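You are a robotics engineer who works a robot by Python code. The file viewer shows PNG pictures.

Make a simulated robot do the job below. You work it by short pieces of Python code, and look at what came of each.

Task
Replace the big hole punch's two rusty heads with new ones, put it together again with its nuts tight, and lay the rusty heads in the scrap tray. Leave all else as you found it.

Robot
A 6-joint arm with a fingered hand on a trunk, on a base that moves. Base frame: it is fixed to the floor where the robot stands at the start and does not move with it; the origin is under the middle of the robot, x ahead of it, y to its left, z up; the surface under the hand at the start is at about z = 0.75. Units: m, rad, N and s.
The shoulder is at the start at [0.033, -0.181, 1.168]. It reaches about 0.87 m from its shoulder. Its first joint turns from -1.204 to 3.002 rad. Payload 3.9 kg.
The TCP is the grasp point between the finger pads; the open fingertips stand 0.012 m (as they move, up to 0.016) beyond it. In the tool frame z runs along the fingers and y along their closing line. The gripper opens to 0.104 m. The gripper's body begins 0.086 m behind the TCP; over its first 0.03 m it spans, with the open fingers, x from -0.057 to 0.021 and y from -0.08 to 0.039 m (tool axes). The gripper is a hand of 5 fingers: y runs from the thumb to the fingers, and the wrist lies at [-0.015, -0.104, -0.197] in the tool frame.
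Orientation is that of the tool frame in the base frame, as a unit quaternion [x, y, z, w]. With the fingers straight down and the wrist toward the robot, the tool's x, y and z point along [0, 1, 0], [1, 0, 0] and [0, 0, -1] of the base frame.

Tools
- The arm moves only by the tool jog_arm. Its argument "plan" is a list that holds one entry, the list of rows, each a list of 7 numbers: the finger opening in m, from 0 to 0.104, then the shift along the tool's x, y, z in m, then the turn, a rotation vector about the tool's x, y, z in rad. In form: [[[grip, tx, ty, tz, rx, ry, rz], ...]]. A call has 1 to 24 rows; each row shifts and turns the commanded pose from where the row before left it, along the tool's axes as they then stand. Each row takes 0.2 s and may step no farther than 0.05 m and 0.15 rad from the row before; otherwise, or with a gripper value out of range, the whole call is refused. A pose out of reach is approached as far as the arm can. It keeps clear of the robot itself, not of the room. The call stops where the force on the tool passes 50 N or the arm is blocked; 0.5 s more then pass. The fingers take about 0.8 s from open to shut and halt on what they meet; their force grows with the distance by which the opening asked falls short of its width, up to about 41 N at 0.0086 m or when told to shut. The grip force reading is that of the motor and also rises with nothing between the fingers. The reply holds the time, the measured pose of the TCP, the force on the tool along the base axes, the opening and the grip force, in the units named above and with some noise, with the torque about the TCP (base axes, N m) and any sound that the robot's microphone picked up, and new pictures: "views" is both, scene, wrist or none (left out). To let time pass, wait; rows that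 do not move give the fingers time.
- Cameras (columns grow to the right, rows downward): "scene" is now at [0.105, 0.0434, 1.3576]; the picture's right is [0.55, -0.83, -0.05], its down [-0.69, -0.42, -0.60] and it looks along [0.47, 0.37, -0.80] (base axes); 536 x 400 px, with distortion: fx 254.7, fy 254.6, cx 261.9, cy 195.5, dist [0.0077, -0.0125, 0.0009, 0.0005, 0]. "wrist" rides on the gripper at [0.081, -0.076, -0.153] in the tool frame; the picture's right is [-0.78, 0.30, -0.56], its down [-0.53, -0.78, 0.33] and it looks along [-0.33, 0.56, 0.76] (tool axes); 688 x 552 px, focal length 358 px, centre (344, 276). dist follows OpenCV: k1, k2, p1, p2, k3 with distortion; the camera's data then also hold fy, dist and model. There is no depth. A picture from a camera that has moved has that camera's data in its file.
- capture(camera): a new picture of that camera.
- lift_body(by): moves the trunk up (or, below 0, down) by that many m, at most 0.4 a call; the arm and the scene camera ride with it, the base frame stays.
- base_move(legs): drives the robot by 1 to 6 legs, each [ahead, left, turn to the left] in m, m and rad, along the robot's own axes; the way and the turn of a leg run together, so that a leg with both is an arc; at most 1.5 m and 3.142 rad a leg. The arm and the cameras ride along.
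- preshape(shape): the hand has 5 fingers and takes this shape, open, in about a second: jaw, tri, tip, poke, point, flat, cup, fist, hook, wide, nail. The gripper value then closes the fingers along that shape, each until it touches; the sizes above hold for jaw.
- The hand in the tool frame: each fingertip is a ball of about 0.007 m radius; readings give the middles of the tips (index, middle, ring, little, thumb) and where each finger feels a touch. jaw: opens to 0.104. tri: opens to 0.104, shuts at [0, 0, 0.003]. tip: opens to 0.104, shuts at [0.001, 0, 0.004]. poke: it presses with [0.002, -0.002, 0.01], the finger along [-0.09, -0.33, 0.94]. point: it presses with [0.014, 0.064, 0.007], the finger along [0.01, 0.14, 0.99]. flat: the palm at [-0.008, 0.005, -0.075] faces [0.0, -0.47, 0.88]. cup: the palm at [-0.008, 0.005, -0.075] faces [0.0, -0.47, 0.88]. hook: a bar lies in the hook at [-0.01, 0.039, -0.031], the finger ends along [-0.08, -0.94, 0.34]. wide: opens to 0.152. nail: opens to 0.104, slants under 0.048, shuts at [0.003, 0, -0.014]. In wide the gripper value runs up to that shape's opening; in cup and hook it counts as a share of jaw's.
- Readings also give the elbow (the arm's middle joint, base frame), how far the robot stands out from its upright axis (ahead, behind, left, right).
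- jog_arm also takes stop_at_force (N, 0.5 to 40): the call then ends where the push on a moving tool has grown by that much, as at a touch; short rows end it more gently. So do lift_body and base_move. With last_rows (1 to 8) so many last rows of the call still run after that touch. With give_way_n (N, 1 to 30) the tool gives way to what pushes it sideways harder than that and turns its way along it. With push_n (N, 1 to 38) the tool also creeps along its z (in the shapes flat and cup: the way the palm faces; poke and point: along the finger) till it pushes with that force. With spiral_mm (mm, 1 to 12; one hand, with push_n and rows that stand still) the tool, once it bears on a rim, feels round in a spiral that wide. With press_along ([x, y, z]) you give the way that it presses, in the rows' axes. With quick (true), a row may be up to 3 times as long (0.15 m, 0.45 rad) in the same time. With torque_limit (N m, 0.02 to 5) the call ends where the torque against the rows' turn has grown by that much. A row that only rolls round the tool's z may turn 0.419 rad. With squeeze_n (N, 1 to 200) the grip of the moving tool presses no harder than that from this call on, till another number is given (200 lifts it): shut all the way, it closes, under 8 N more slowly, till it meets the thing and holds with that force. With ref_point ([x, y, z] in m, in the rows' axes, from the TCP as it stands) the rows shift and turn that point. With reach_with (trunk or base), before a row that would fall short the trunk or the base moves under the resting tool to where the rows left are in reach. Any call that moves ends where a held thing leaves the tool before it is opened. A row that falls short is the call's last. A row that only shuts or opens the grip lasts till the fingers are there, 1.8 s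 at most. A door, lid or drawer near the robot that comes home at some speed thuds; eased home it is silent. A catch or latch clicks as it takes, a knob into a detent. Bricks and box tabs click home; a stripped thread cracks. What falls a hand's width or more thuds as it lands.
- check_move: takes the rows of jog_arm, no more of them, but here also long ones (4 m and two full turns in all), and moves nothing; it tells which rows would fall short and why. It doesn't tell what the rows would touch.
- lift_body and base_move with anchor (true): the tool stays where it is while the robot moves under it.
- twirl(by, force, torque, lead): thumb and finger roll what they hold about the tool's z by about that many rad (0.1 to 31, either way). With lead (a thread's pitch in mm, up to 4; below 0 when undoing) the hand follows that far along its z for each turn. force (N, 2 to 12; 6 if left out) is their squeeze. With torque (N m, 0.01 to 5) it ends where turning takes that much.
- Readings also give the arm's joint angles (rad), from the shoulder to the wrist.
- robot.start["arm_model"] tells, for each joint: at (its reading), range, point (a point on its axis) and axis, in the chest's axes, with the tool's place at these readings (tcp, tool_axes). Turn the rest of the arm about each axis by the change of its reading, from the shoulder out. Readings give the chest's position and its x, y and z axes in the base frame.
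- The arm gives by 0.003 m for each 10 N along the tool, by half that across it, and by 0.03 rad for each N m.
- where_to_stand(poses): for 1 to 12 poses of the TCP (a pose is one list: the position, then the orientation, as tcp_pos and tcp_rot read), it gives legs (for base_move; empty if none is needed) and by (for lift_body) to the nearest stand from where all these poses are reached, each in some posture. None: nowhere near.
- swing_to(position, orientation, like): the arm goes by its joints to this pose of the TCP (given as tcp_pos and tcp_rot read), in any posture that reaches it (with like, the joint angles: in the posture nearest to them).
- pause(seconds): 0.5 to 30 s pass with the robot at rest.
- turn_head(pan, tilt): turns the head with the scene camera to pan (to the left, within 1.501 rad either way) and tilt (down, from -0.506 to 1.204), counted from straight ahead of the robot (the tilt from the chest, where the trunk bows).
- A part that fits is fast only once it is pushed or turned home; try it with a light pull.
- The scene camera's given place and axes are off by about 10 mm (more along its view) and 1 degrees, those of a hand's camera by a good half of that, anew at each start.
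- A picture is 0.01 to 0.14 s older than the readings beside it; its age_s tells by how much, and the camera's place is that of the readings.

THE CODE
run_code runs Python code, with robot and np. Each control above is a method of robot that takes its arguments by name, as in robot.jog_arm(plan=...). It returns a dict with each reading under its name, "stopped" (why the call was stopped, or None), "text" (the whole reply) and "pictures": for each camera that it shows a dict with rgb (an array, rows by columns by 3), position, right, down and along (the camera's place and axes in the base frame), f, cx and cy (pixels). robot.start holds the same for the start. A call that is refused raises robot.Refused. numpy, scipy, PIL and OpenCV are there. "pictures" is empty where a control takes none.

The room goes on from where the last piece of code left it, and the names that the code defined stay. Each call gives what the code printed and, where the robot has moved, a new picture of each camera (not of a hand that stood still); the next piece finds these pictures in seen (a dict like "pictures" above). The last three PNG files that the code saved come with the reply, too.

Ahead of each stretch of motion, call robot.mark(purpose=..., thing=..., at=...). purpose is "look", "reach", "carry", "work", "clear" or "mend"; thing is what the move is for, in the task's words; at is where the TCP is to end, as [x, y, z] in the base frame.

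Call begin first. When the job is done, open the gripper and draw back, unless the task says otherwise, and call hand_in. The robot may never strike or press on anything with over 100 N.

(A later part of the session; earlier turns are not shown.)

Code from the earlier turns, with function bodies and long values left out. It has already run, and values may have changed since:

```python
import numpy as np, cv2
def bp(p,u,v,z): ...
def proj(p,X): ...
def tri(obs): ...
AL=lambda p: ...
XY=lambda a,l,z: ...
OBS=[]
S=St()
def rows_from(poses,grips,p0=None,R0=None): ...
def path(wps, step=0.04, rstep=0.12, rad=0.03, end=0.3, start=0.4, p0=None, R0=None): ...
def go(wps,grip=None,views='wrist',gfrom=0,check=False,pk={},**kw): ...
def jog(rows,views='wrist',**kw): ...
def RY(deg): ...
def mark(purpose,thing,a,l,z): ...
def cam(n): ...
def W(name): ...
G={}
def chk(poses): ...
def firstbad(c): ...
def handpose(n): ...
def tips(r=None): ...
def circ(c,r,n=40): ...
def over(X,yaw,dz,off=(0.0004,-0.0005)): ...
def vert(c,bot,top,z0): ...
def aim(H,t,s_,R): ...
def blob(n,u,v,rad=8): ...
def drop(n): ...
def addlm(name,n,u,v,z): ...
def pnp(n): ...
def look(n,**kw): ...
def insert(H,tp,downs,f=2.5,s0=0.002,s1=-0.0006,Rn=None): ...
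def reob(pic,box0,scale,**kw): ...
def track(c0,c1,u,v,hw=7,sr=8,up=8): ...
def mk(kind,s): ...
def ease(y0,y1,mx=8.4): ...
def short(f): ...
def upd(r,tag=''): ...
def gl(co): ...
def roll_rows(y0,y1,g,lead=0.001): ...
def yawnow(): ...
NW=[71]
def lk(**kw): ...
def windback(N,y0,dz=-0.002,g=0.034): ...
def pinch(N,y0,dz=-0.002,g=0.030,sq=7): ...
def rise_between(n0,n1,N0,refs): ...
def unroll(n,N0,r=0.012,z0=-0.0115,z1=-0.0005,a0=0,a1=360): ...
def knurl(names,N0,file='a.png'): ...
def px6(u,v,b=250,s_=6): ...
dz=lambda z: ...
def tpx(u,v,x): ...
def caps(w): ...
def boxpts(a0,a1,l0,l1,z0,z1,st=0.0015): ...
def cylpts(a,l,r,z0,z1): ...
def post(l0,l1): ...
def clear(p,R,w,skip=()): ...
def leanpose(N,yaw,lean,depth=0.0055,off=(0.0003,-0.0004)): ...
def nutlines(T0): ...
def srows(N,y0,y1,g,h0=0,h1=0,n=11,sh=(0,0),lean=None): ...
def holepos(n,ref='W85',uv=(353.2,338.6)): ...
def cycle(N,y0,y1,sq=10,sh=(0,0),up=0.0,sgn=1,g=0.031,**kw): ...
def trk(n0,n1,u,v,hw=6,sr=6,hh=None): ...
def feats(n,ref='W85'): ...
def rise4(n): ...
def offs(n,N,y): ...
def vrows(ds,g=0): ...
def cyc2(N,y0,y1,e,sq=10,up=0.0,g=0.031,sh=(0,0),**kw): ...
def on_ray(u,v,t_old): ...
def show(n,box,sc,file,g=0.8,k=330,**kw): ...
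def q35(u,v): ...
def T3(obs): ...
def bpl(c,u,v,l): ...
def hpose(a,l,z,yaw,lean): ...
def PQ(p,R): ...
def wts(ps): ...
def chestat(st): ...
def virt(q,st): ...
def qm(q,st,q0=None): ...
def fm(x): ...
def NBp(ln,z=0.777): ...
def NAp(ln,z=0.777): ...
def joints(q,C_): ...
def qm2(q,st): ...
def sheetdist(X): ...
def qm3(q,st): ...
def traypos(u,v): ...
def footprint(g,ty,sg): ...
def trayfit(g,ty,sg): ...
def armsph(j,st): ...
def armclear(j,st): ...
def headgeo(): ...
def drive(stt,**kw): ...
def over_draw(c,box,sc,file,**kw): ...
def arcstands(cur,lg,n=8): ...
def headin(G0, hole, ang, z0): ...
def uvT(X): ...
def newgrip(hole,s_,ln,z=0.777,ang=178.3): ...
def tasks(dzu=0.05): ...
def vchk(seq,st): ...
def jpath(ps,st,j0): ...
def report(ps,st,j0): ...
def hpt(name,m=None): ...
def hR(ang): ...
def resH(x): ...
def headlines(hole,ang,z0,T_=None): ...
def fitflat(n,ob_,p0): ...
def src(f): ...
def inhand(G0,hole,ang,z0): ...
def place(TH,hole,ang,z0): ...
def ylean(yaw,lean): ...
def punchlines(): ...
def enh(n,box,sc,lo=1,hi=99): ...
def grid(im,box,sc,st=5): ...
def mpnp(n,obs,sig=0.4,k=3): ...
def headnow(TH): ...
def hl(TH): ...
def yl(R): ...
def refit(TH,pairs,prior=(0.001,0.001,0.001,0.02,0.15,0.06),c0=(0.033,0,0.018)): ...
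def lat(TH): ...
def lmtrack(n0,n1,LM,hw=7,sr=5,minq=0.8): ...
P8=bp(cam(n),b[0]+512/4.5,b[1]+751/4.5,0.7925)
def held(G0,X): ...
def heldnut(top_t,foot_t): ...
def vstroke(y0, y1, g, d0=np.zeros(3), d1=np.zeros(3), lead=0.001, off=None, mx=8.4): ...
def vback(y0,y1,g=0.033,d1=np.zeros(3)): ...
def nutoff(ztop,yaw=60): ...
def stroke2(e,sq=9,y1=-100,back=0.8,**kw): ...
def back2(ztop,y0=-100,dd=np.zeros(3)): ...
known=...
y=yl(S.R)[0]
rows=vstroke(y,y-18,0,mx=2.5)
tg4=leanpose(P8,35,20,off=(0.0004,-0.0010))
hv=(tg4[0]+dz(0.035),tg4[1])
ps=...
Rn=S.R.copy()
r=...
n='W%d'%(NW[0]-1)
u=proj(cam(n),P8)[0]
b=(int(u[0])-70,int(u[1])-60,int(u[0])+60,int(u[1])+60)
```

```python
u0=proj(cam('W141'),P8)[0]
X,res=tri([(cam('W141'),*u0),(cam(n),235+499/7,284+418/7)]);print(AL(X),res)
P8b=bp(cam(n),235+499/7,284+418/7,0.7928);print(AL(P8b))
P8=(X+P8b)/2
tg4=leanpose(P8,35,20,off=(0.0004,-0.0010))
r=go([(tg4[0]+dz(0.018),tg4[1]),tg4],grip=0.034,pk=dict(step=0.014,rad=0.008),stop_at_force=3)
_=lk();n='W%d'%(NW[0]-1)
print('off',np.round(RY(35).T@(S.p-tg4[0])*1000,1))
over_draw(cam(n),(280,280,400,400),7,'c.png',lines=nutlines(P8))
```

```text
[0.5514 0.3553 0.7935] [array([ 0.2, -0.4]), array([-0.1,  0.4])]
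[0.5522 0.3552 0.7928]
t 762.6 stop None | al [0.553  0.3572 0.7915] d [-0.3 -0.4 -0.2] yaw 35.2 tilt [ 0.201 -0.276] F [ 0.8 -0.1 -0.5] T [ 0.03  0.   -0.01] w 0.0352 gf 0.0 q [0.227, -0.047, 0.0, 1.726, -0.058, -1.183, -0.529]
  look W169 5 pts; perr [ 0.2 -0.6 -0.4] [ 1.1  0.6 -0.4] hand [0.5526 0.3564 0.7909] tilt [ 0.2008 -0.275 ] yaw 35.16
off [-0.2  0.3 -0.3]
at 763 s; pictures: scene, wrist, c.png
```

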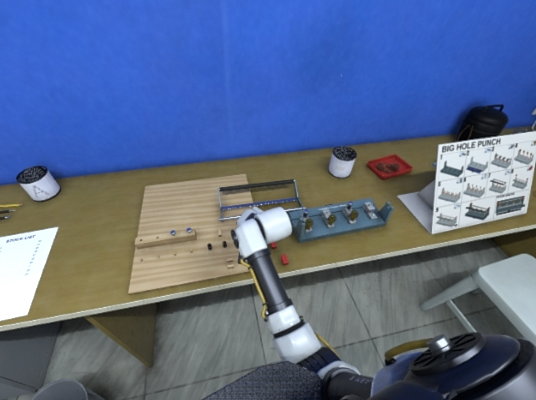

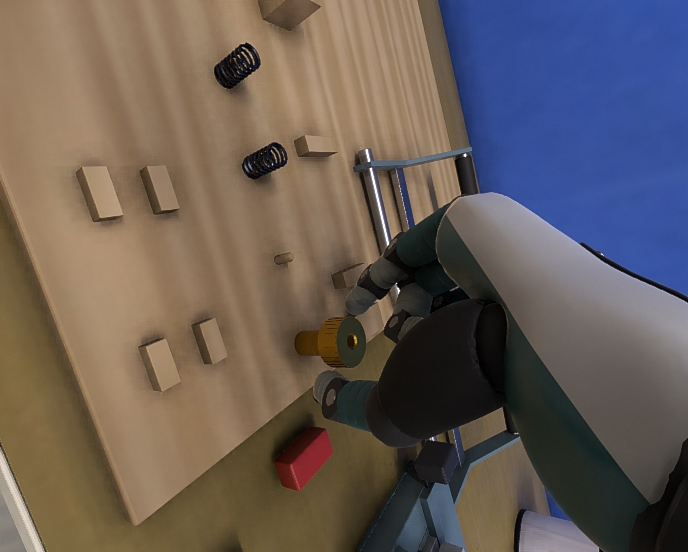

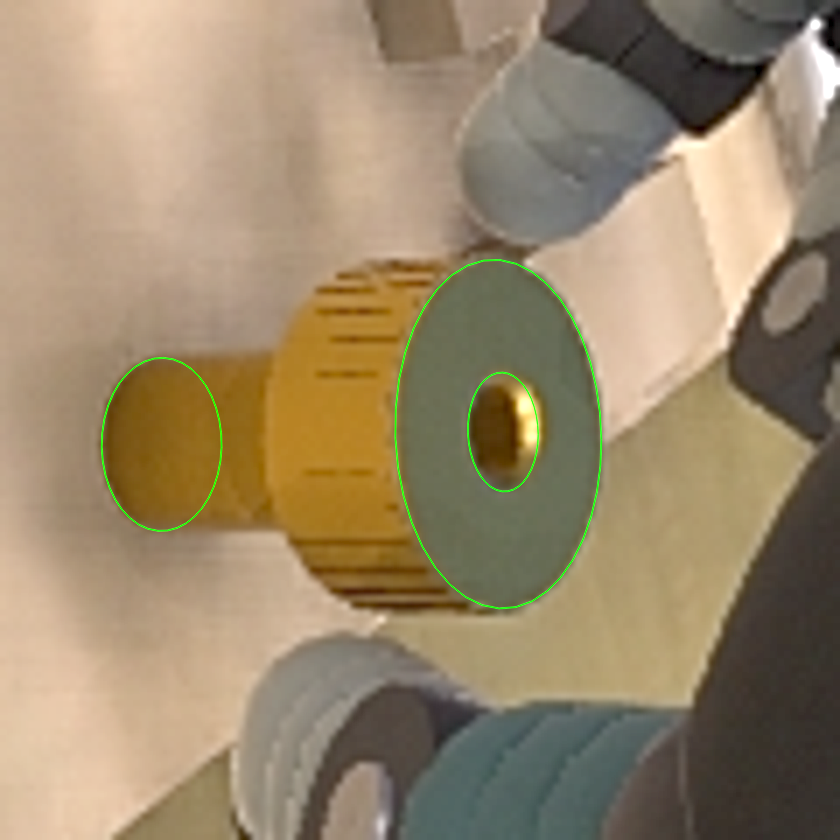

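```python
r=jog([[0,0,0,0,0,0,0]],squeeze_n=10)
_=lk();n0='W%d'%(NW[0]-1);print(r['fingertips'][0],r['fingertips'][4])
G['nut4_pick']=(S.p.copy(),S.R.copy())
over_draw(cam(n0),(280,280,400,400),7,'a.png',lines=nutlines(P8))
mark('carry','thumb nut 4',0.548,-0.0607,0.8186)
r=jog(vrows([0.003,0.007,0.012,0.010]))
_=lk();n='W%d'%(NW[0]-1);print(r['fingertips'][0],r['fingertips'][4])
over_draw(cam(n),(280,280,400,400),7,'c.png',lines=[[held(G['nut4_pick'],x) for x in L] for L in nutlines(P8)])
```

```text
t 764.1 stop None | al [0.5532 0.3566 0.7914] d [-0.5 -0.2 -0. ] yaw 35.2 tilt [ 0.201 -0.276] F [-0.7  1.1  0. ] T [-0.   -0.01  0.  ] w 0.0197 gf 9.9 q [0.227, -0.045, 0.0, 1.726, -0.056, -1.183, -0.529]
   > mean force: [0.17, 0.17, 0.17]
   > touch: [[0.0012, 0.0102, 0.0046], -, -, -, [0.0001, -0.013, 0.003]]
  look W170 4 pts; perr [ 0.  -0.5 -0.1] [-0.4  0.3 -0.4] hand [0.5525 0.3561 0.7913] tilt [ 0.2011 -0.2765] yaw 35.17
[0.0014, 0.0141, 0.0033] [0.0006, -0.0185, 0.0032]
t 765.4 stop None | al [0.5528 0.3566 0.823 ] d [-0.6  0.1 -0.6] yaw 35.3 tilt [ 0.2   -0.276] F [ 0.5 -0.3 -0.6] T [ 0.03  0.   -0.04] w 0.0197 gf 10.1 q [0.255, -0.049, 0.0, 1.799, -0.058, -1.285, -0.536]
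   > touch: [[0.0011, 0.0102, 0.004], -, -, -, [-0.0004, -0.0129, 0.0027]]
  look W171 9 pts; perr [ 0.1 -0.5  0.3] [ 1.   0.1 -0.8] hand [0.5527 0.3562 0.823 ] tilt [ 0.2007 -0.2748] yaw 35.17
[0.0014, 0.0141, 0.0033] [0.0006, -0.0185, 0.0032]
at 765 s; pictures: scene, wrist, a.png, c.png
```

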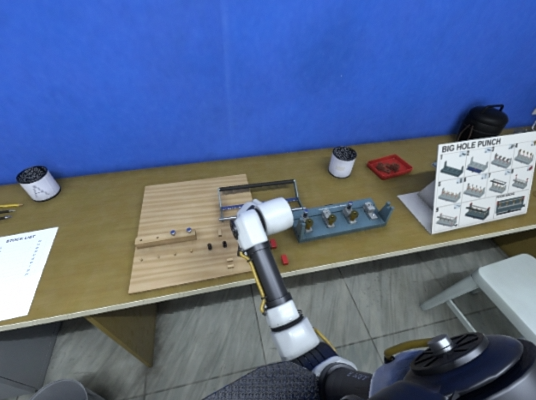

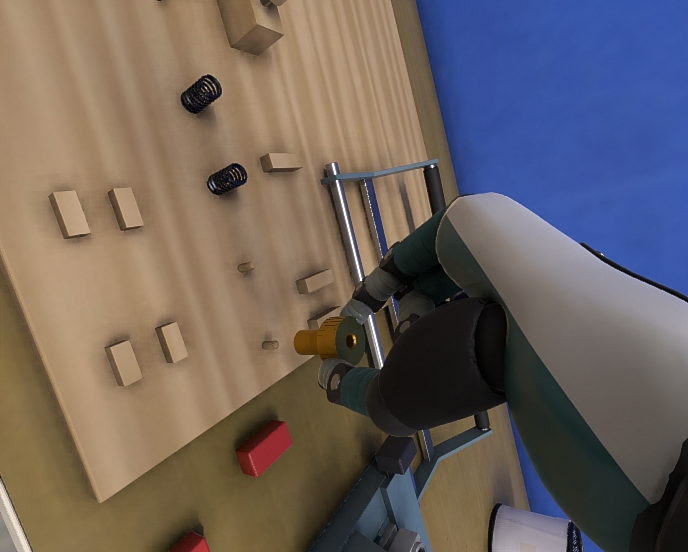

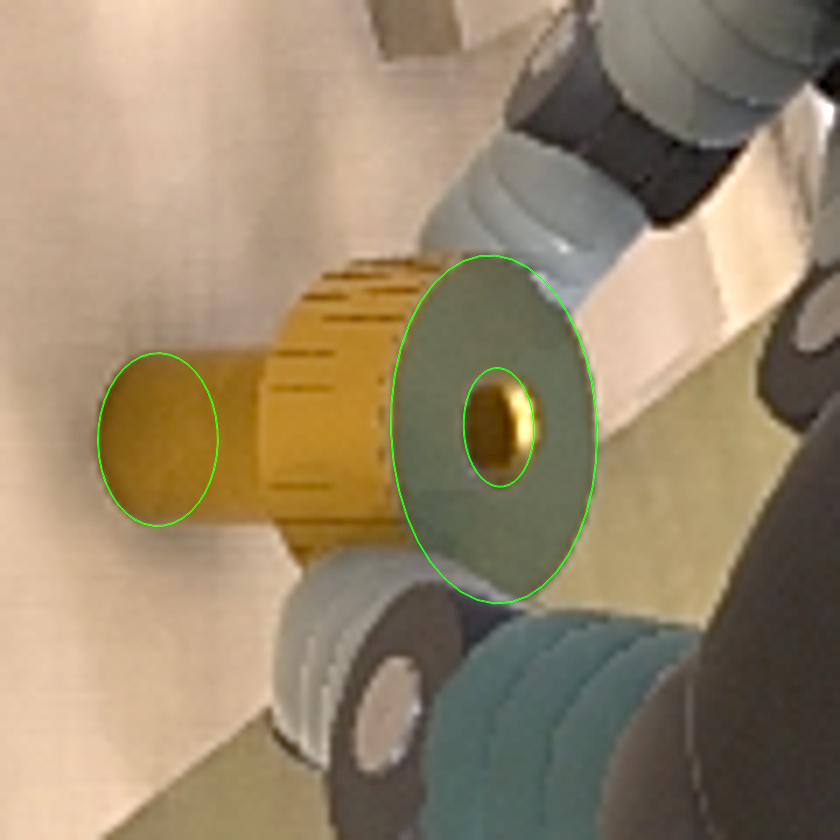

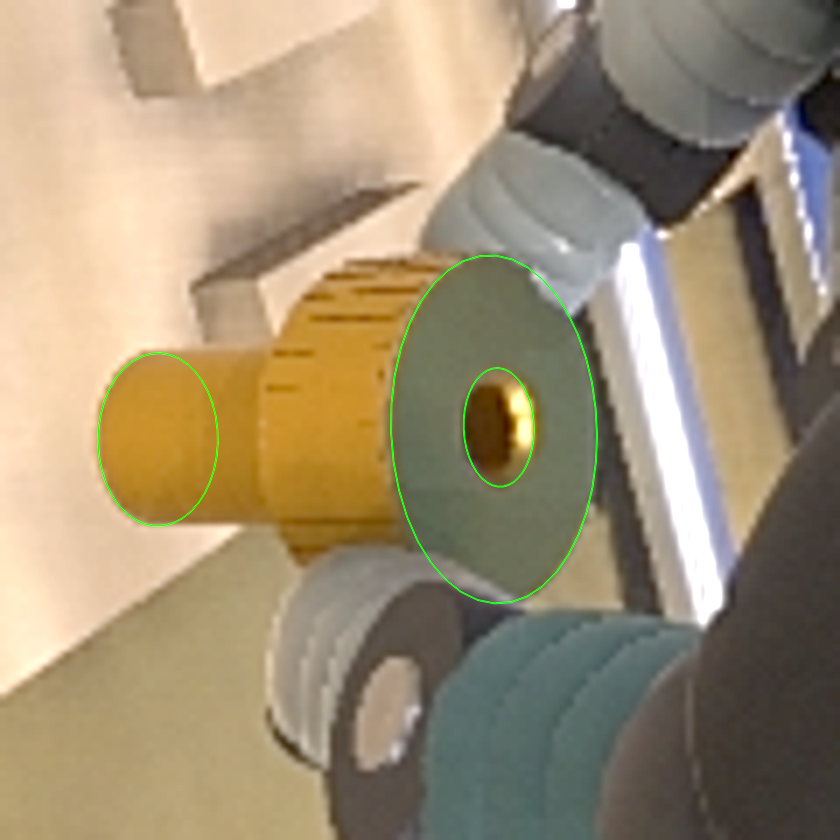

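```python
G0=G['nut4_pick']
top_t=G0[1].T@(P8-G0[0]);foot_t=on_ray(280+157.5/7,280+438/7,G0[1].T@(P8-dz(0.034)-G0[0]));print(top_t,foot_t)
ST4=XY(0.548,-0.0607,0.796)
Rn=G0[1].copy();hv=(ST4+dz(0.012)-Rn@foot_t,Rn);print(AL(hv[0]),yl(Rn))
ws=[(XY(0.567,0.325,0.878),Rn),(XY(0.58,0.20,0.888),Rn),(XY(0.575,0.02,0.886),Rn),(hv[0]+XY(0.006,0.012,0.036),Rn),hv]
pk_=dict(step=0.036,rstep=0.14,rad=0.04,start=0.4,end=0.25)
ps=path(ws,**pk_);c=chk(ps);print(len(ps),c['text'][:60]);assert firstbad(c) is None
cl=[clear(p,R,0.02)[0] for p,R in ps];print(np.array(cl));assert min(cl)>8
r=go(ws,grip=0,pk=pk_)
_=lk();n='W%d'%(NW[0]-1);print([(o[0]) for o in OBS if o[1]==n])
print('foot',AL(S.p+S.R@foot_t),'top',AL(S.p+S.R@top_t))
over_draw(cam(n),(240,280,390,420),6.5,'c.png',lines=heldnut(top_t,foot_t)+[circ(ST4,0.003)]+headlines((0.548,-0.0607),0,0.7745)[-3:])
show(n,(240,280,390,420),6.5,'b.png')
```

```text
[-0.0009 -0.0011 -0.0017] [ 0.0109 -0.0012  0.0303]
[ 0.5488 -0.06    0.8402] (np.float64(35.2), np.float64(20.0))
16 every row is in reach
fingertips at the last pose, as now be
[113.2 100.8  78.3  51.4  33.7  35.9  47.1  52.9  73.3  57.4  47.3  42.5  47.6  23.3  12.5   9.6]
t 769.7 stop None | al [ 0.5488 -0.0609  0.8414] d [ 0.1  0.8 -0.3] yaw 34.8 tilt [ 0.196 -0.281] F [0.3 0.2 0.1] T [ 0.02 -0.    0.04] w 0.0194 gf 9.8 q [-0.033, 1.18, 0.0, 1.367, 1.361, -0.709, -0.791]
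   > touch: [[0.0011, 0.0109, 0.0049], -, -, -, [0.0009, -0.0125, 0.0024]]
  look W172 4 pts; perr [-0.1  0.2  0.5] [ 0.2  1.5 -0.7] hand [ 0.5484 -0.0605  0.8417] tilt [ 0.1955 -0.2815] yaw 34.77
['speckW', 'tab3L', 'postRin', 'seamFR']
foot [ 0.5475 -0.0614  0.8095] top [ 0.5476 -0.0614  0.8435]
at 770 s; pictures: scene, wrist, c.png, b.png
```

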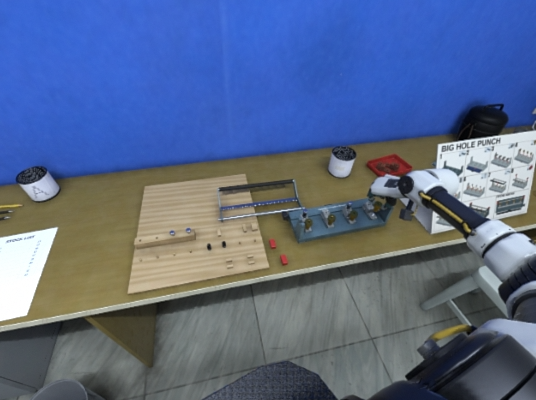

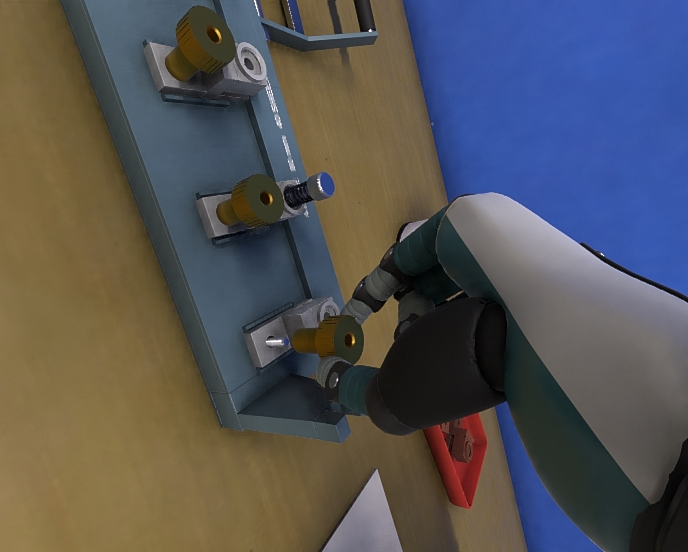

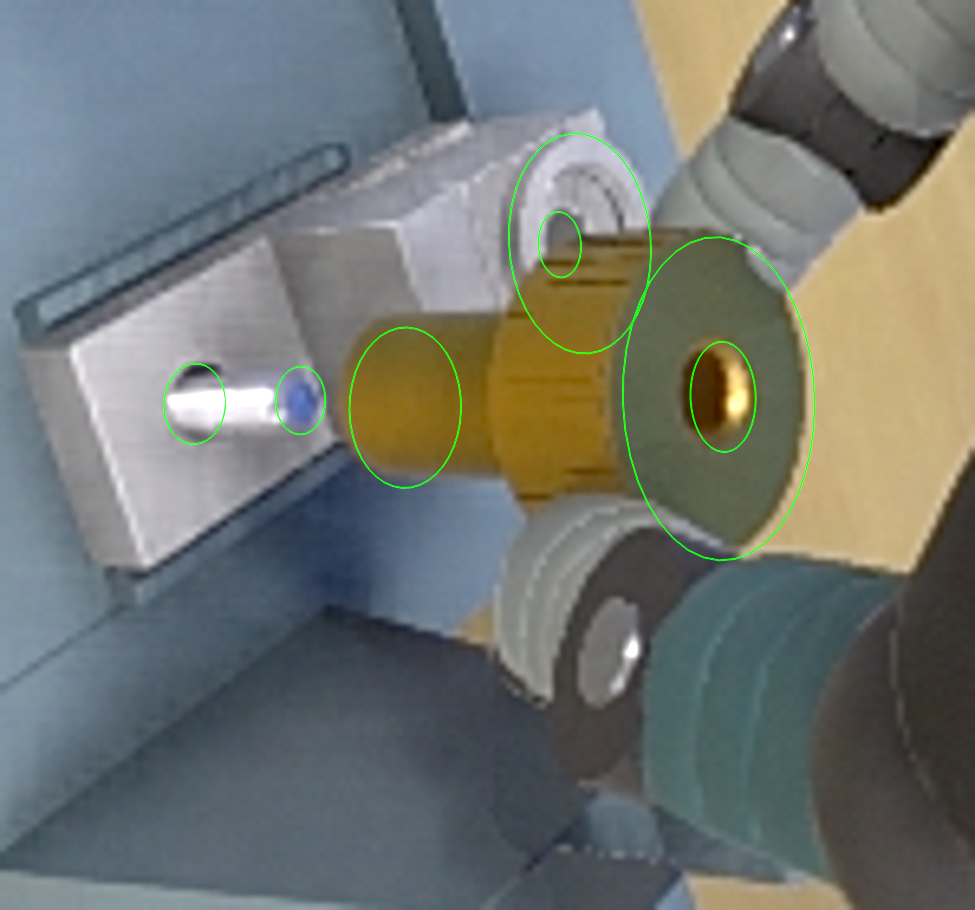

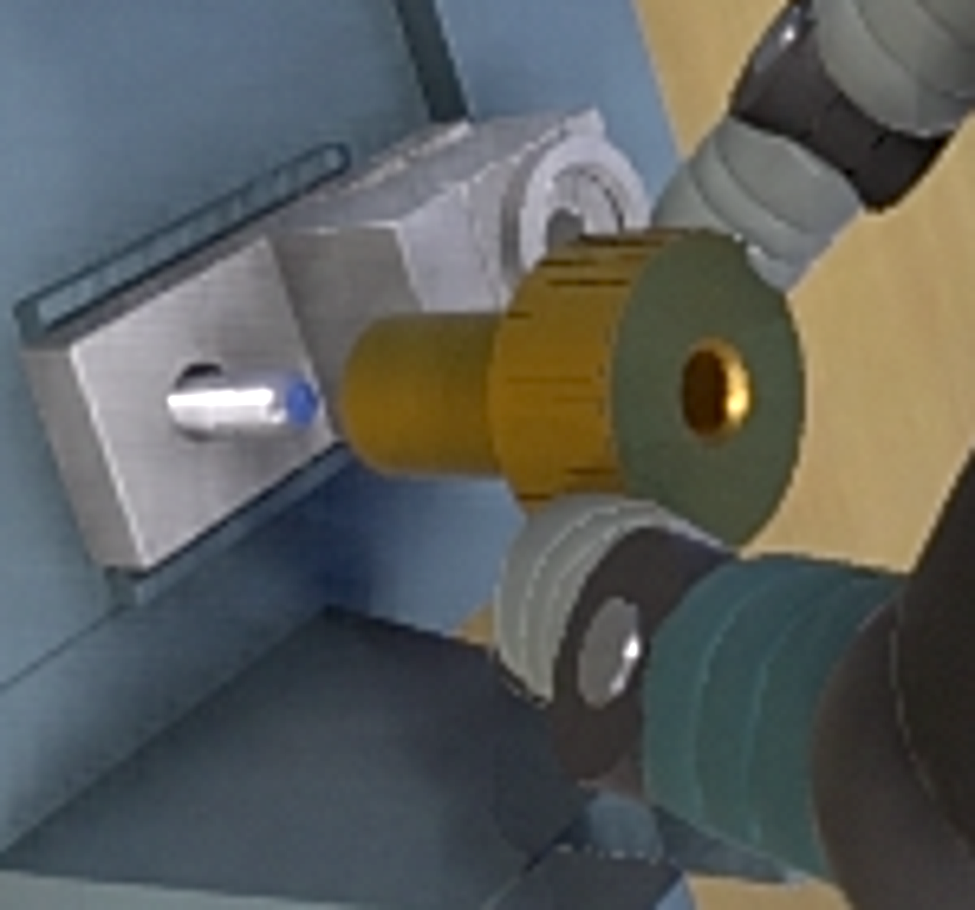

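```python
c_=cam(n)
T_w=bp(c_,350.0,339.7,(S.p+S.R@top_t)[2]);F_w=bp(c_,301.4,340.8,(S.p+S.R@foot_t)[2])
top_t=S.R.T@(T_w-S.p);foot_t=S.R.T@(F_w-S.p);print(top_t,foot_t,AL(T_w),AL(F_w))
H=bp(c_,240+299/6.5,280+401/6.5,0.796);print(AL(H));H=(H+ST4)/2
Rn=S.R.copy()
p0=H-Rn@foot_t;print(AL(p0-S.p))
ps=[(p0+dz(k),Rn) for k in (0.008,0.003,0.001,-0.001,-0.004,-0.007,-0.009,-0.0102,-0.0114)]
print([clear(p,R,0.02)[0] for p,R in ps])
r=jog(rows_from(ps,[0]*len(ps)),stop_at_force=2.5)
_=lk();n='W%d'%(NW[0]-1)
print('foot',AL(S.p+S.R@foot_t),'top',AL(S.p+S.R@top_t))
over_draw(cam(n),(250,280,400,420),6.5,'c.png',lines=heldnut(top_t,foot_t)+[circ(XY(0.548,-0.0607,0.782),0.0068)])
```

```text
[ 0.0002 -0.001  -0.0021] [ 0.012  -0.0008  0.0299] [ 0.547  -0.0604  0.8435] [ 0.5471 -0.0601  0.8095]
[ 0.5478 -0.0607  0.796 ]
[ 0.0008 -0.0006 -0.0135]
[np.float64(8.5), np.float64(8.3), np.float64(8.3), np.float64(8.2), np.float64(8.2), np.float64(8.0), np.float64(6.0), np.float64(4.8), np.float64(3.6)]
t 772.5 stop stopped in row 9: the force on the tool changed by as much as was asked; the commanded pose now lies on the row's line, as far along as the tool got | al [ 0.55   -0.0609  0.8183] d [ 0.1  1.3 -0.2] yaw 34.8 tilt [ 0.199 -0.281] F [-0.7 -0.   1.2] T [0.03 0.02 0.  ] w 0.0203 gf 10.5 q [0.03, 1.096, 0.0, 1.302, 1.319, -0.733, -0.86]
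   > touch: [[0.0013, 0.0117, 0.0037], -, -, -, [0.0006, -0.0125, 0.0016]]
   > stopped in row 9: the force on the tool changed by as much as was asked; the commanded pose now lies on the row's line, as far along as the tool got
  look W173 3 pts; perr [-0.7 -0.   0.4] [-0.4  2.  -0.3] hand [ 0.5487 -0.0603  0.8185] tilt [ 0.196  -0.2821] yaw 34.76
foot [ 0.5474 -0.06    0.7863] top [ 0.5473 -0.0601  0.8203]
at 772 s; pictures: scene, wrist, c.png
```

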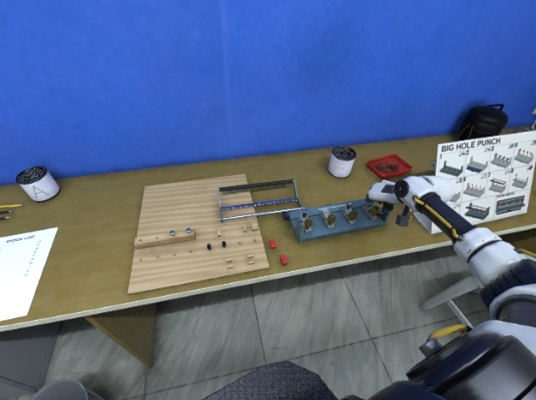

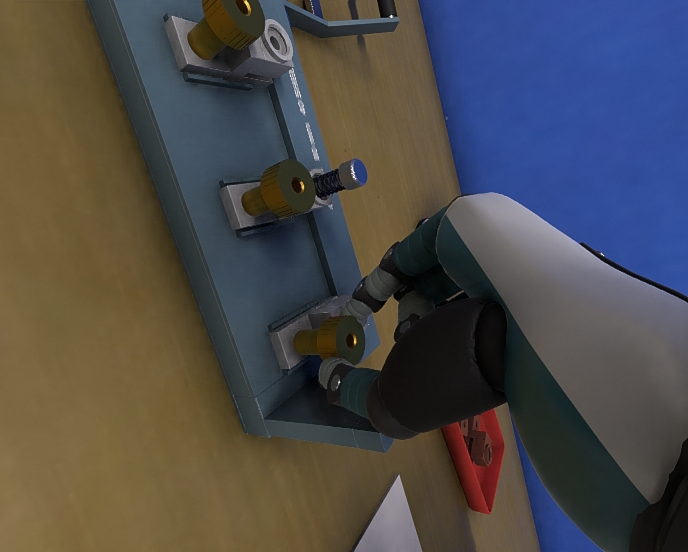

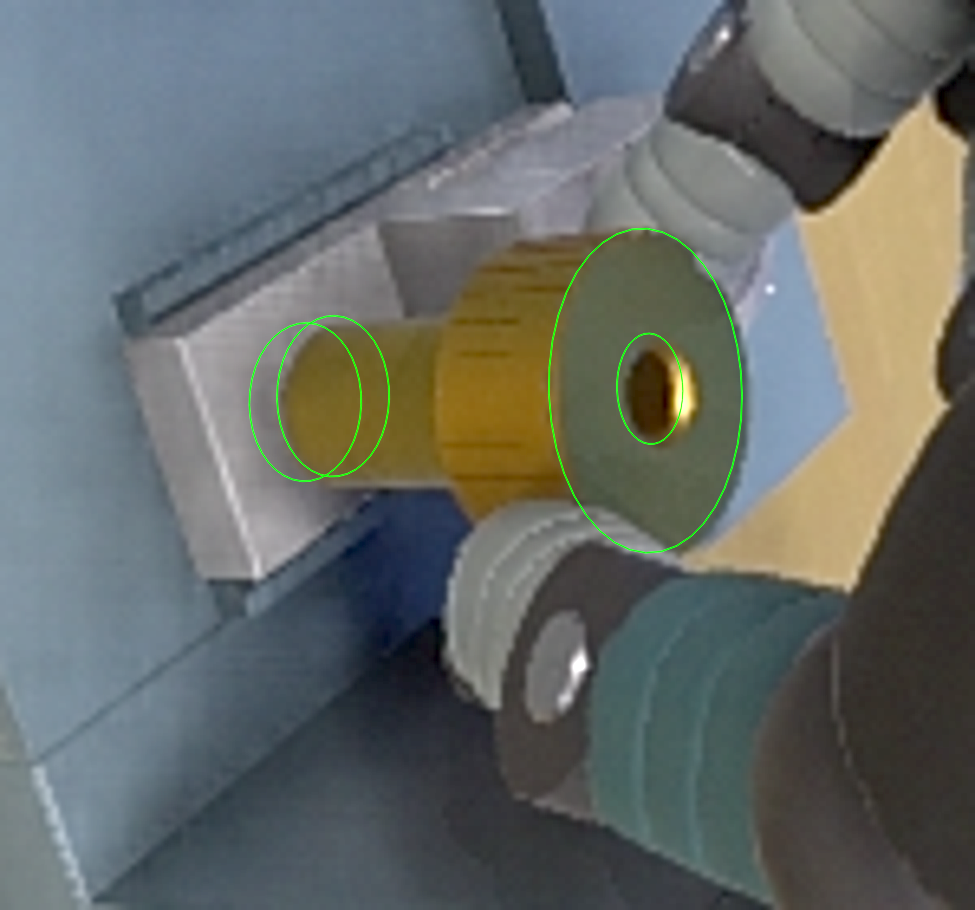

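```python
mark('work','thumb nut 4',0.548,-0.0607,0.8135)
c3=cam('W173')
LN4={k:bp(c3,*v) for k,v in dict(tab4a=(277.5,332.3,0.782),tab4b=(289.4,368.7,0.782),nut3=(298.5,186,0.816),pin3=(359,173,0.829),tab3a=(226,187,0.782),tab3b=(241,229,0.782),post=(268,420,0.775),base=(245,433,0.75),bore2=(280,42,0.799),tab2=(185,67,0.782),sheet=(399.5,475.5,0.751)).items()}
NB=XY(0.5478,-0.0607,0.0);OFF4=(0.0004,-0.0011)
def lstroke(y0,y1,g,d0=np.zeros(3),d1=np.zeros(3),lead=0.001,mx=8.3):
    n_=int(np.ceil(abs(y1-y0)/mx))+1;w=np.ones(n_);w[0]=0.55;w[-1]=0.45;f_=np.cumsum(w)/w.sum();ps=[]
    for i,t in enumerate(f_):
        y=y0+(y1-y0)*t;p,R=leanpose(np.zeros(3),y,20,off=OFF4)
        ps.append((p+d0*min(1,(i+1)/2)+d1*t+dz(lead*(y-y0)/360),R))
    p0,R0=leanpose(np.zeros(3),y0,20,off=OFF4)
    return rows_from(ps,[g]*len(ps),p0=p0,R0=R0)
def snd(r): return [l for l in r['text'].split('\n') if l.split(':')[0] not in known and not l.startswith('stopped')]
def stroke4(e=np.zeros(3),sq=9,close=True,d1=np.zeros(3),**kw):
    rows=[]
    if np.linalg.norm(e)>0.0009: rows+=[[S.grip]+list(S.R.T@(-0.85*e))+[0,0,0]]
    if close: rows+=[[0,0,0,0,0,0,0]]
    rows+=lstroke(35,-48,0,d1=d1)
    r=upd(robot.jog_arm(plan=[[[float(x) for x in row] for row in rows]],views='wrist',squeeze_n=sq,**kw));S.grip=0
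    n='W%d'%NW[0];NW[0]+=1;W(n)
    print(n,'stroke',r['clock'],r['stopped'],'F(al)',np.round(AL(r['force']),1),'Tz',r['ft_torque'][2],'off',np.round(AL(S.p-leanpose(NB+dz(ZT[0]),yl(S.R)[0],20,off=OFF4)[0])*1000,1),r['fingertips'][0],r['fingertips'][4],snd(r));return r
import io,contextlib
def back4(d1=np.zeros(3),y0=-48,g=0.031):
    rows=[[g,0,0,0,0,0,0]]+lstroke(y0,35,g,d1=d1,lead=0)
    r=upd(robot.jog_arm(plan=[[[float(x) for x in row] for row in rows]],views='wrist'));S.grip=g
    n='W%d'%NW[0];NW[0]+=1;W(n)
    with contextlib.redirect_stdout(io.StringIO()):
        o=lmtrack('W173',n,LN4,hw=7,sr=6,minq=0.85)
        S.p,S.R=mpnp(n,[(LN4[k],o[k]) for k in o],k=1.5)
    e=S.p-leanpose(NB+dz(ZT[0]),35,20,off=OFF4)[0]
    print(n,'back',r['clock'],r['stopped'],len(o),'F',np.round(AL(r['force']),1),'off tool',np.round(RY(35).T@e*1000,1),yl(S.R));return e,n
ZT=[0.8203]
print(np.round(RY(35).T@(S.p-leanpose(NB+dz(ZT[0]),35,20,off=OFF4)[0])*1000,1))
r=stroke4(close=False,sq=10,d1=dz(-0.0005),torque_limit=0.15);ZT[0]-=0.00023
show('W%d'%(NW[0]-1),(250,280,400,420),6.5,'b.png')
```

```text
[-0.8 -0.2 -0.7]
W174 stroke 775.2 None F(al) [-1.4 -0.9  0.6] Tz 0.02 off [ 0.6 -0.5 -0.1] [0.0014, 0.0141, 0.0033] [0.0003, -0.0184, 0.0023] []
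at 775 s; pictures: scene, wrist, b.png
```

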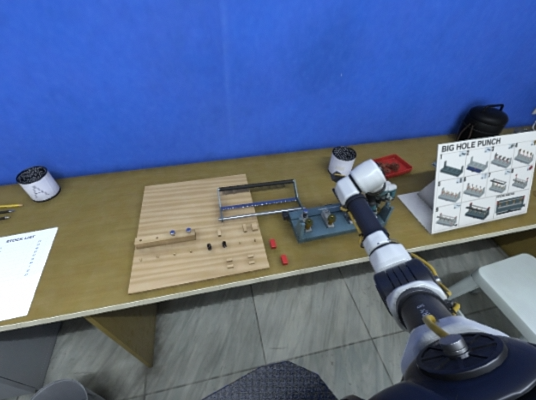

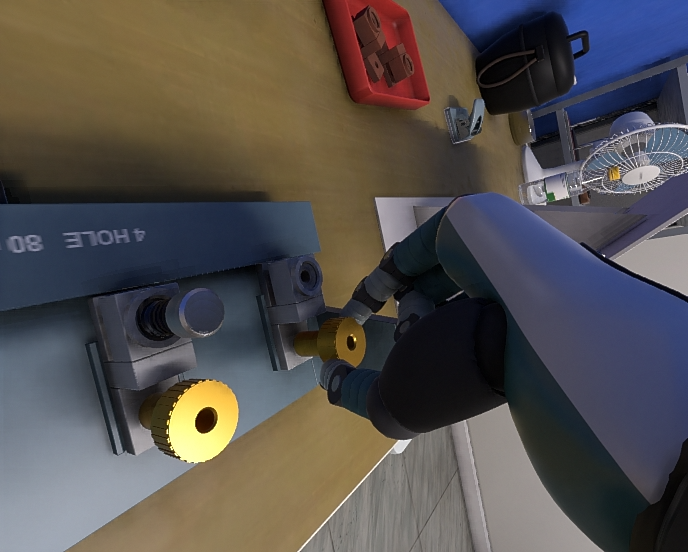

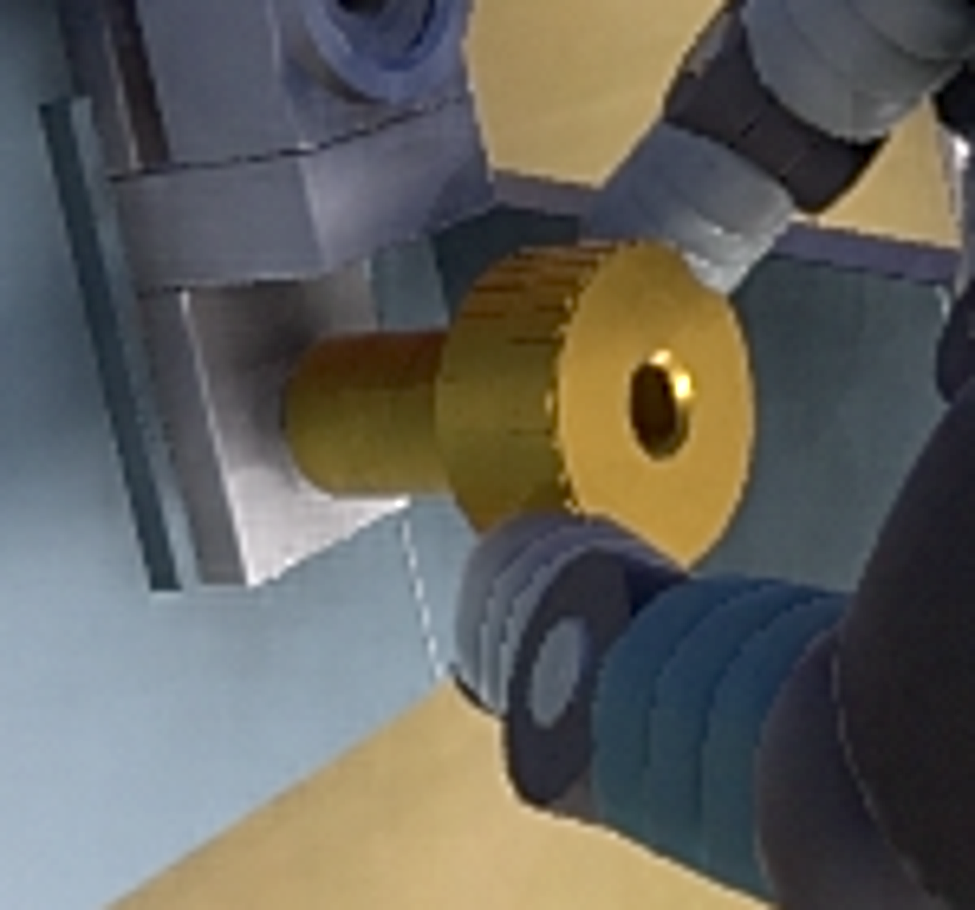

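```python
e,n=back4()
nB0=n
REF4=[LN4['tab4a'],LN4['tab4b'],LN4['post']]
over_draw(cam(n),(260,280,400,400),7,'a.png',lines=nutlines(NB+dz(ZT[0])))
assert np.linalg.norm(e)<0.0035
EC4=e*[1,1,0]
r=stroke4(e,sq=9,d1=EC4*0.6+dz(-0.0002),torque_limit=0.15);ZT[0]-=0.00023
assert not r['stopped']
e,n=back4(d1=-EC4*0.6)
rise_between(nB0,n,NB+dz(0.820),REF4)
over_draw(cam(n),(260,280,400,400),7,'b.png',lines=nutlines(NB+dz(ZT[0])))
```

```text
W175 back 778.6 None 11 F [ 0.4  0.  -0.2] off tool [-1.6  0.3 -1.1] (np.float64(35.1), np.float64(20.1))
W176 stroke 782.4 None F(al) [0.  1.  1.3] Tz 0.0 off [ 1.  -0.4 -1.2] [0.0007, 0.0144, 0.0031] [0.0002, -0.0183, 0.0034] []
W177 back 785.8 None 11 F [-0.5 -0.3  0.6] off tool [ 0.4 -0.3  0.1] (np.float64(35.1), np.float64(20.2))
W175 W177 nut [-0.5  0. ] 0.99 refs [([0.0, 0.125], 0.95), ([0.0, -0.125], 0.96), ([-0.25, -0.125], 0.99)] rise -0.26 perp 0.03
at 786 s; pictures: scene, wrist, a.png, b.png
```

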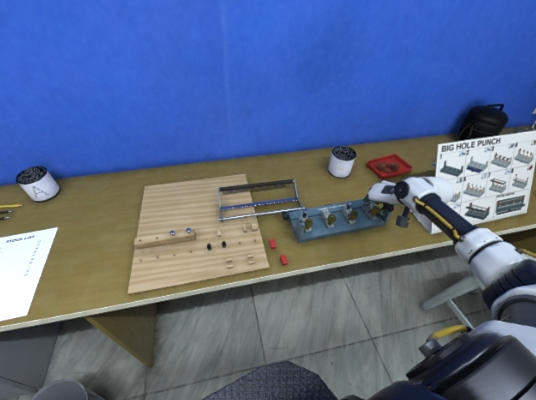

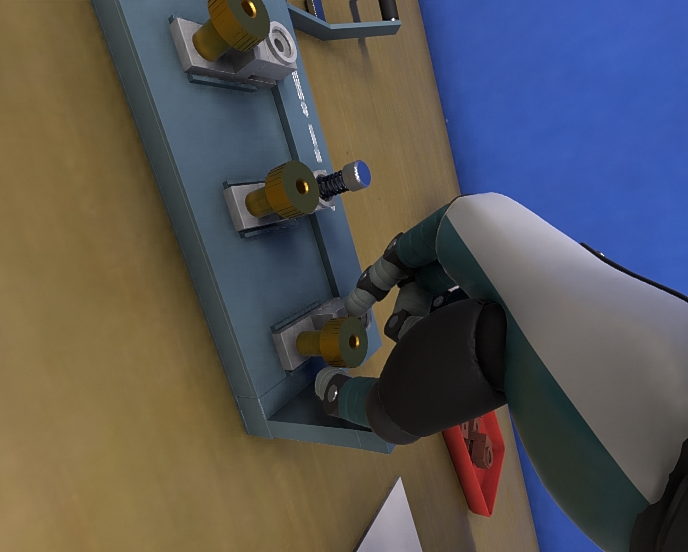

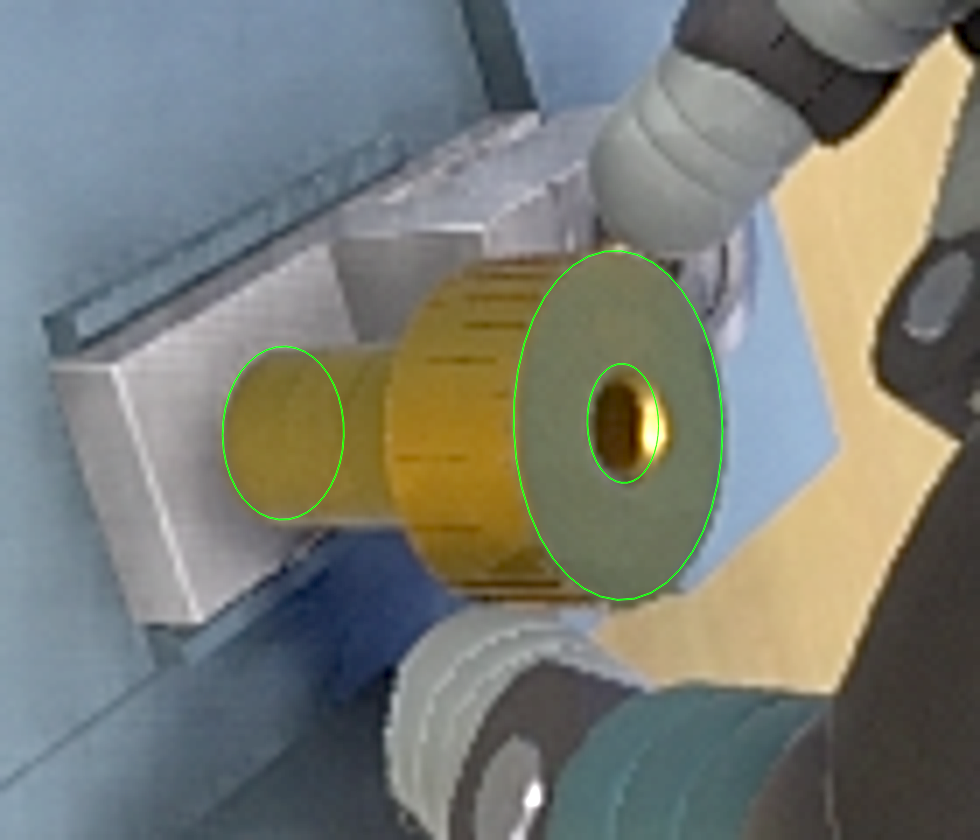

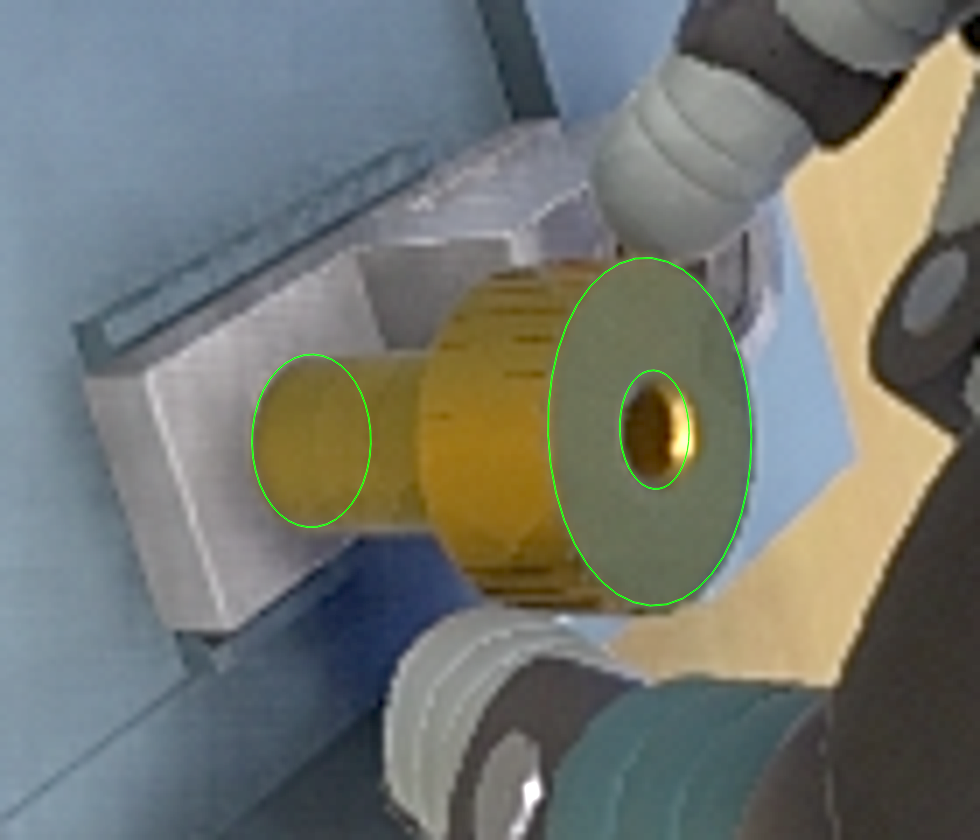

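```python
def run4(k,sq=9,tl=0.12):
    global e,n,r
    for i in range(k):
        big=np.linalg.norm(e)>0.0013
        r=stroke4(e if big else np.zeros(3),sq=sq,d1=EC4*0.6,torque_limit=tl);ZT[0]=max(0.816,ZT[0]-0.00023)
        if r['stopped'] or np.linalg.norm(r['force'])>7 or abs(r['ft_torque'][2])>0.1: return False
        e,n=back4(d1=-EC4*0.6-(0 if big else 0.5*e))
        rise_between(nB0,n,NB+dz(0.820),REF4)
        if np.linalg.norm(e)>0.003: return False
    return True
print(run4(7))
over_draw(cam('W%d'%(NW[0]-1)),(260,280,400,400),7,'b.png',lines=nutlines(NB+dz(ZT[0])))
```

```text
W178 stroke 789.2 None F(al) [-0.5  2.2  1. ] Tz -0.01 off [ 1.1  0.  -0.9] [0.0008, 0.0157, 0.0038] [-0.0007, -0.0176, 0.0025] []
W179 back 792.6 None 11 F [-0.5  0.5 -0.8] off tool [ 0.3 -0.1  0.2] (np.float64(35.0), np.float64(20.2))
W175 W179 nut [-0.875 -0.125] 0.99 refs [([0.125, 0.0], 0.95), ([0.125, -0.125], 0.96), ([-0.25, -0.25], 0.98)] rise -0.54 perp -0.03
W180 stroke 796.2 None F(al) [-0.9  0.6  1. ] Tz 0.05 off [-0.  -0.4 -0.6] [0.0009, 0.0148, 0.0045] [0.0003, -0.0182, 0.0036] []
W181 back 799.7 None 11 F [ 0.6 -0.5 -0.2] off tool [0.6 0.1 0.2] (np.float64(34.9), np.float64(19.9))
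W175 W181 nut [-1.125 -0.125] 0.98 refs [([0.0, -0.25], 0.95), ([0.0, -0.125], 0.96), ([-0.125, -0.125], 0.99)] rise -0.67 perp 0.01
W182 stroke 803.3 None F(al) [-0.4 -2.1  1. ] Tz 0.01 off [ 0.8 -0.8 -0.9] [0.0007, 0.0149, 0.0042] [-0.0005, -0.0176, 0.0026] []
W183 back 806.6 None 11 F [-0.1 -0.7 -0.7] off tool [-0.2  0.2 -0. ] (np.float64(34.8), np.float64(20.2))
W175 W183 nut [-1.375  0.125] 0.98 refs [([0.125, 0.125], 0.95), ([0.125, -0.125], 0.96), ([-0.125, 0.0], 0.98)] rise -0.88 perp 0.09
W184 stroke 809.8 None F(al) [-0.6 -2.   0.8] Tz 0.02 off [ 0.7 -0.  -0.1] [0.0012, 0.0147, 0.0046] [-0.0012, -0.0186, 0.0028] []
W185 back 813.4 None 11 F [-0.3  0.4  0.3] off tool [ 0.6 -0.5 -0.2] (np.float64(35.0), np.float64(20.1))
W175 W185 nut [-1.875  0.   ] 0.99 refs [([0.0, 0.0], 0.94), ([0.0, 0.0], 0.97), ([-0.125, -0.25], 0.98)] rise -1.14 perp 0.02
W186 stroke 816.7 None F(al) [-0.5  0.1 -0.1] Tz 0.01 off [-0.3 -0.5 -1.2] [-0.0001, 0.0155, 0.0033] [-0.0003, -0.0192, 0.0025] []
W187 back 820.2 None 11 F [0.2 0.  0.1] off tool [-0.1  0.4 -0.8] (np.float64(35.1), np.float64(20.1))
W175 W187 nut [-2.125  0.125] 0.98 refs [([0.0, 0.125], 0.97), ([0.0, -0.125], 0.97), ([-0.25, -0.25], 0.99)] rise -1.27 perp 0.15
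W188 stroke 824.0 None F(al) [-0.4 -3.6  0.5] Tz 0.04 off [ 1.4 -1.6 -0.2] [0.0014, 0.0148, 0.0044] [0.0009, -0.0195, 0.0032] []
W189 back 827.4 None 11 F [-0.4  0.1 -0.2] off tool [-0.1 -0.1 -0.1] (np.float64(35.0), np.float64(20.1))
W175 W189 nut [-2.375 -0.25 ] 0.97 refs [([0.0, 0.0], 0.95), ([-0.125, -0.125], 0.96), ([-0.25, -0.25], 0.98)] rise -1.39 perp -0.19
W190 stroke 831.1 None F(al) [-1.9 -2.   0.2] Tz 0.06 off [-0.1 -0.8 -0.9] [0.0012, 0.0145, 0.0037] [-0.0011, -0.0195, 0.002] []
W191 back 834.7 None 11 F [ 0.7  0.3 -0.1] off tool [-0.2 -0.   0.4] (np.float64(35.1), np.float64(20.2))
W175 W191 nut [-2.875  0.   ] 0.99 refs [([-0.125, -0.125], 0.95), ([-0.125, 0.0], 0.96), ([0.0, -0.125], 0.98)] rise -1.72 perp 0.00
True
at 835 s; pictures: scene, wrist, b.png
```

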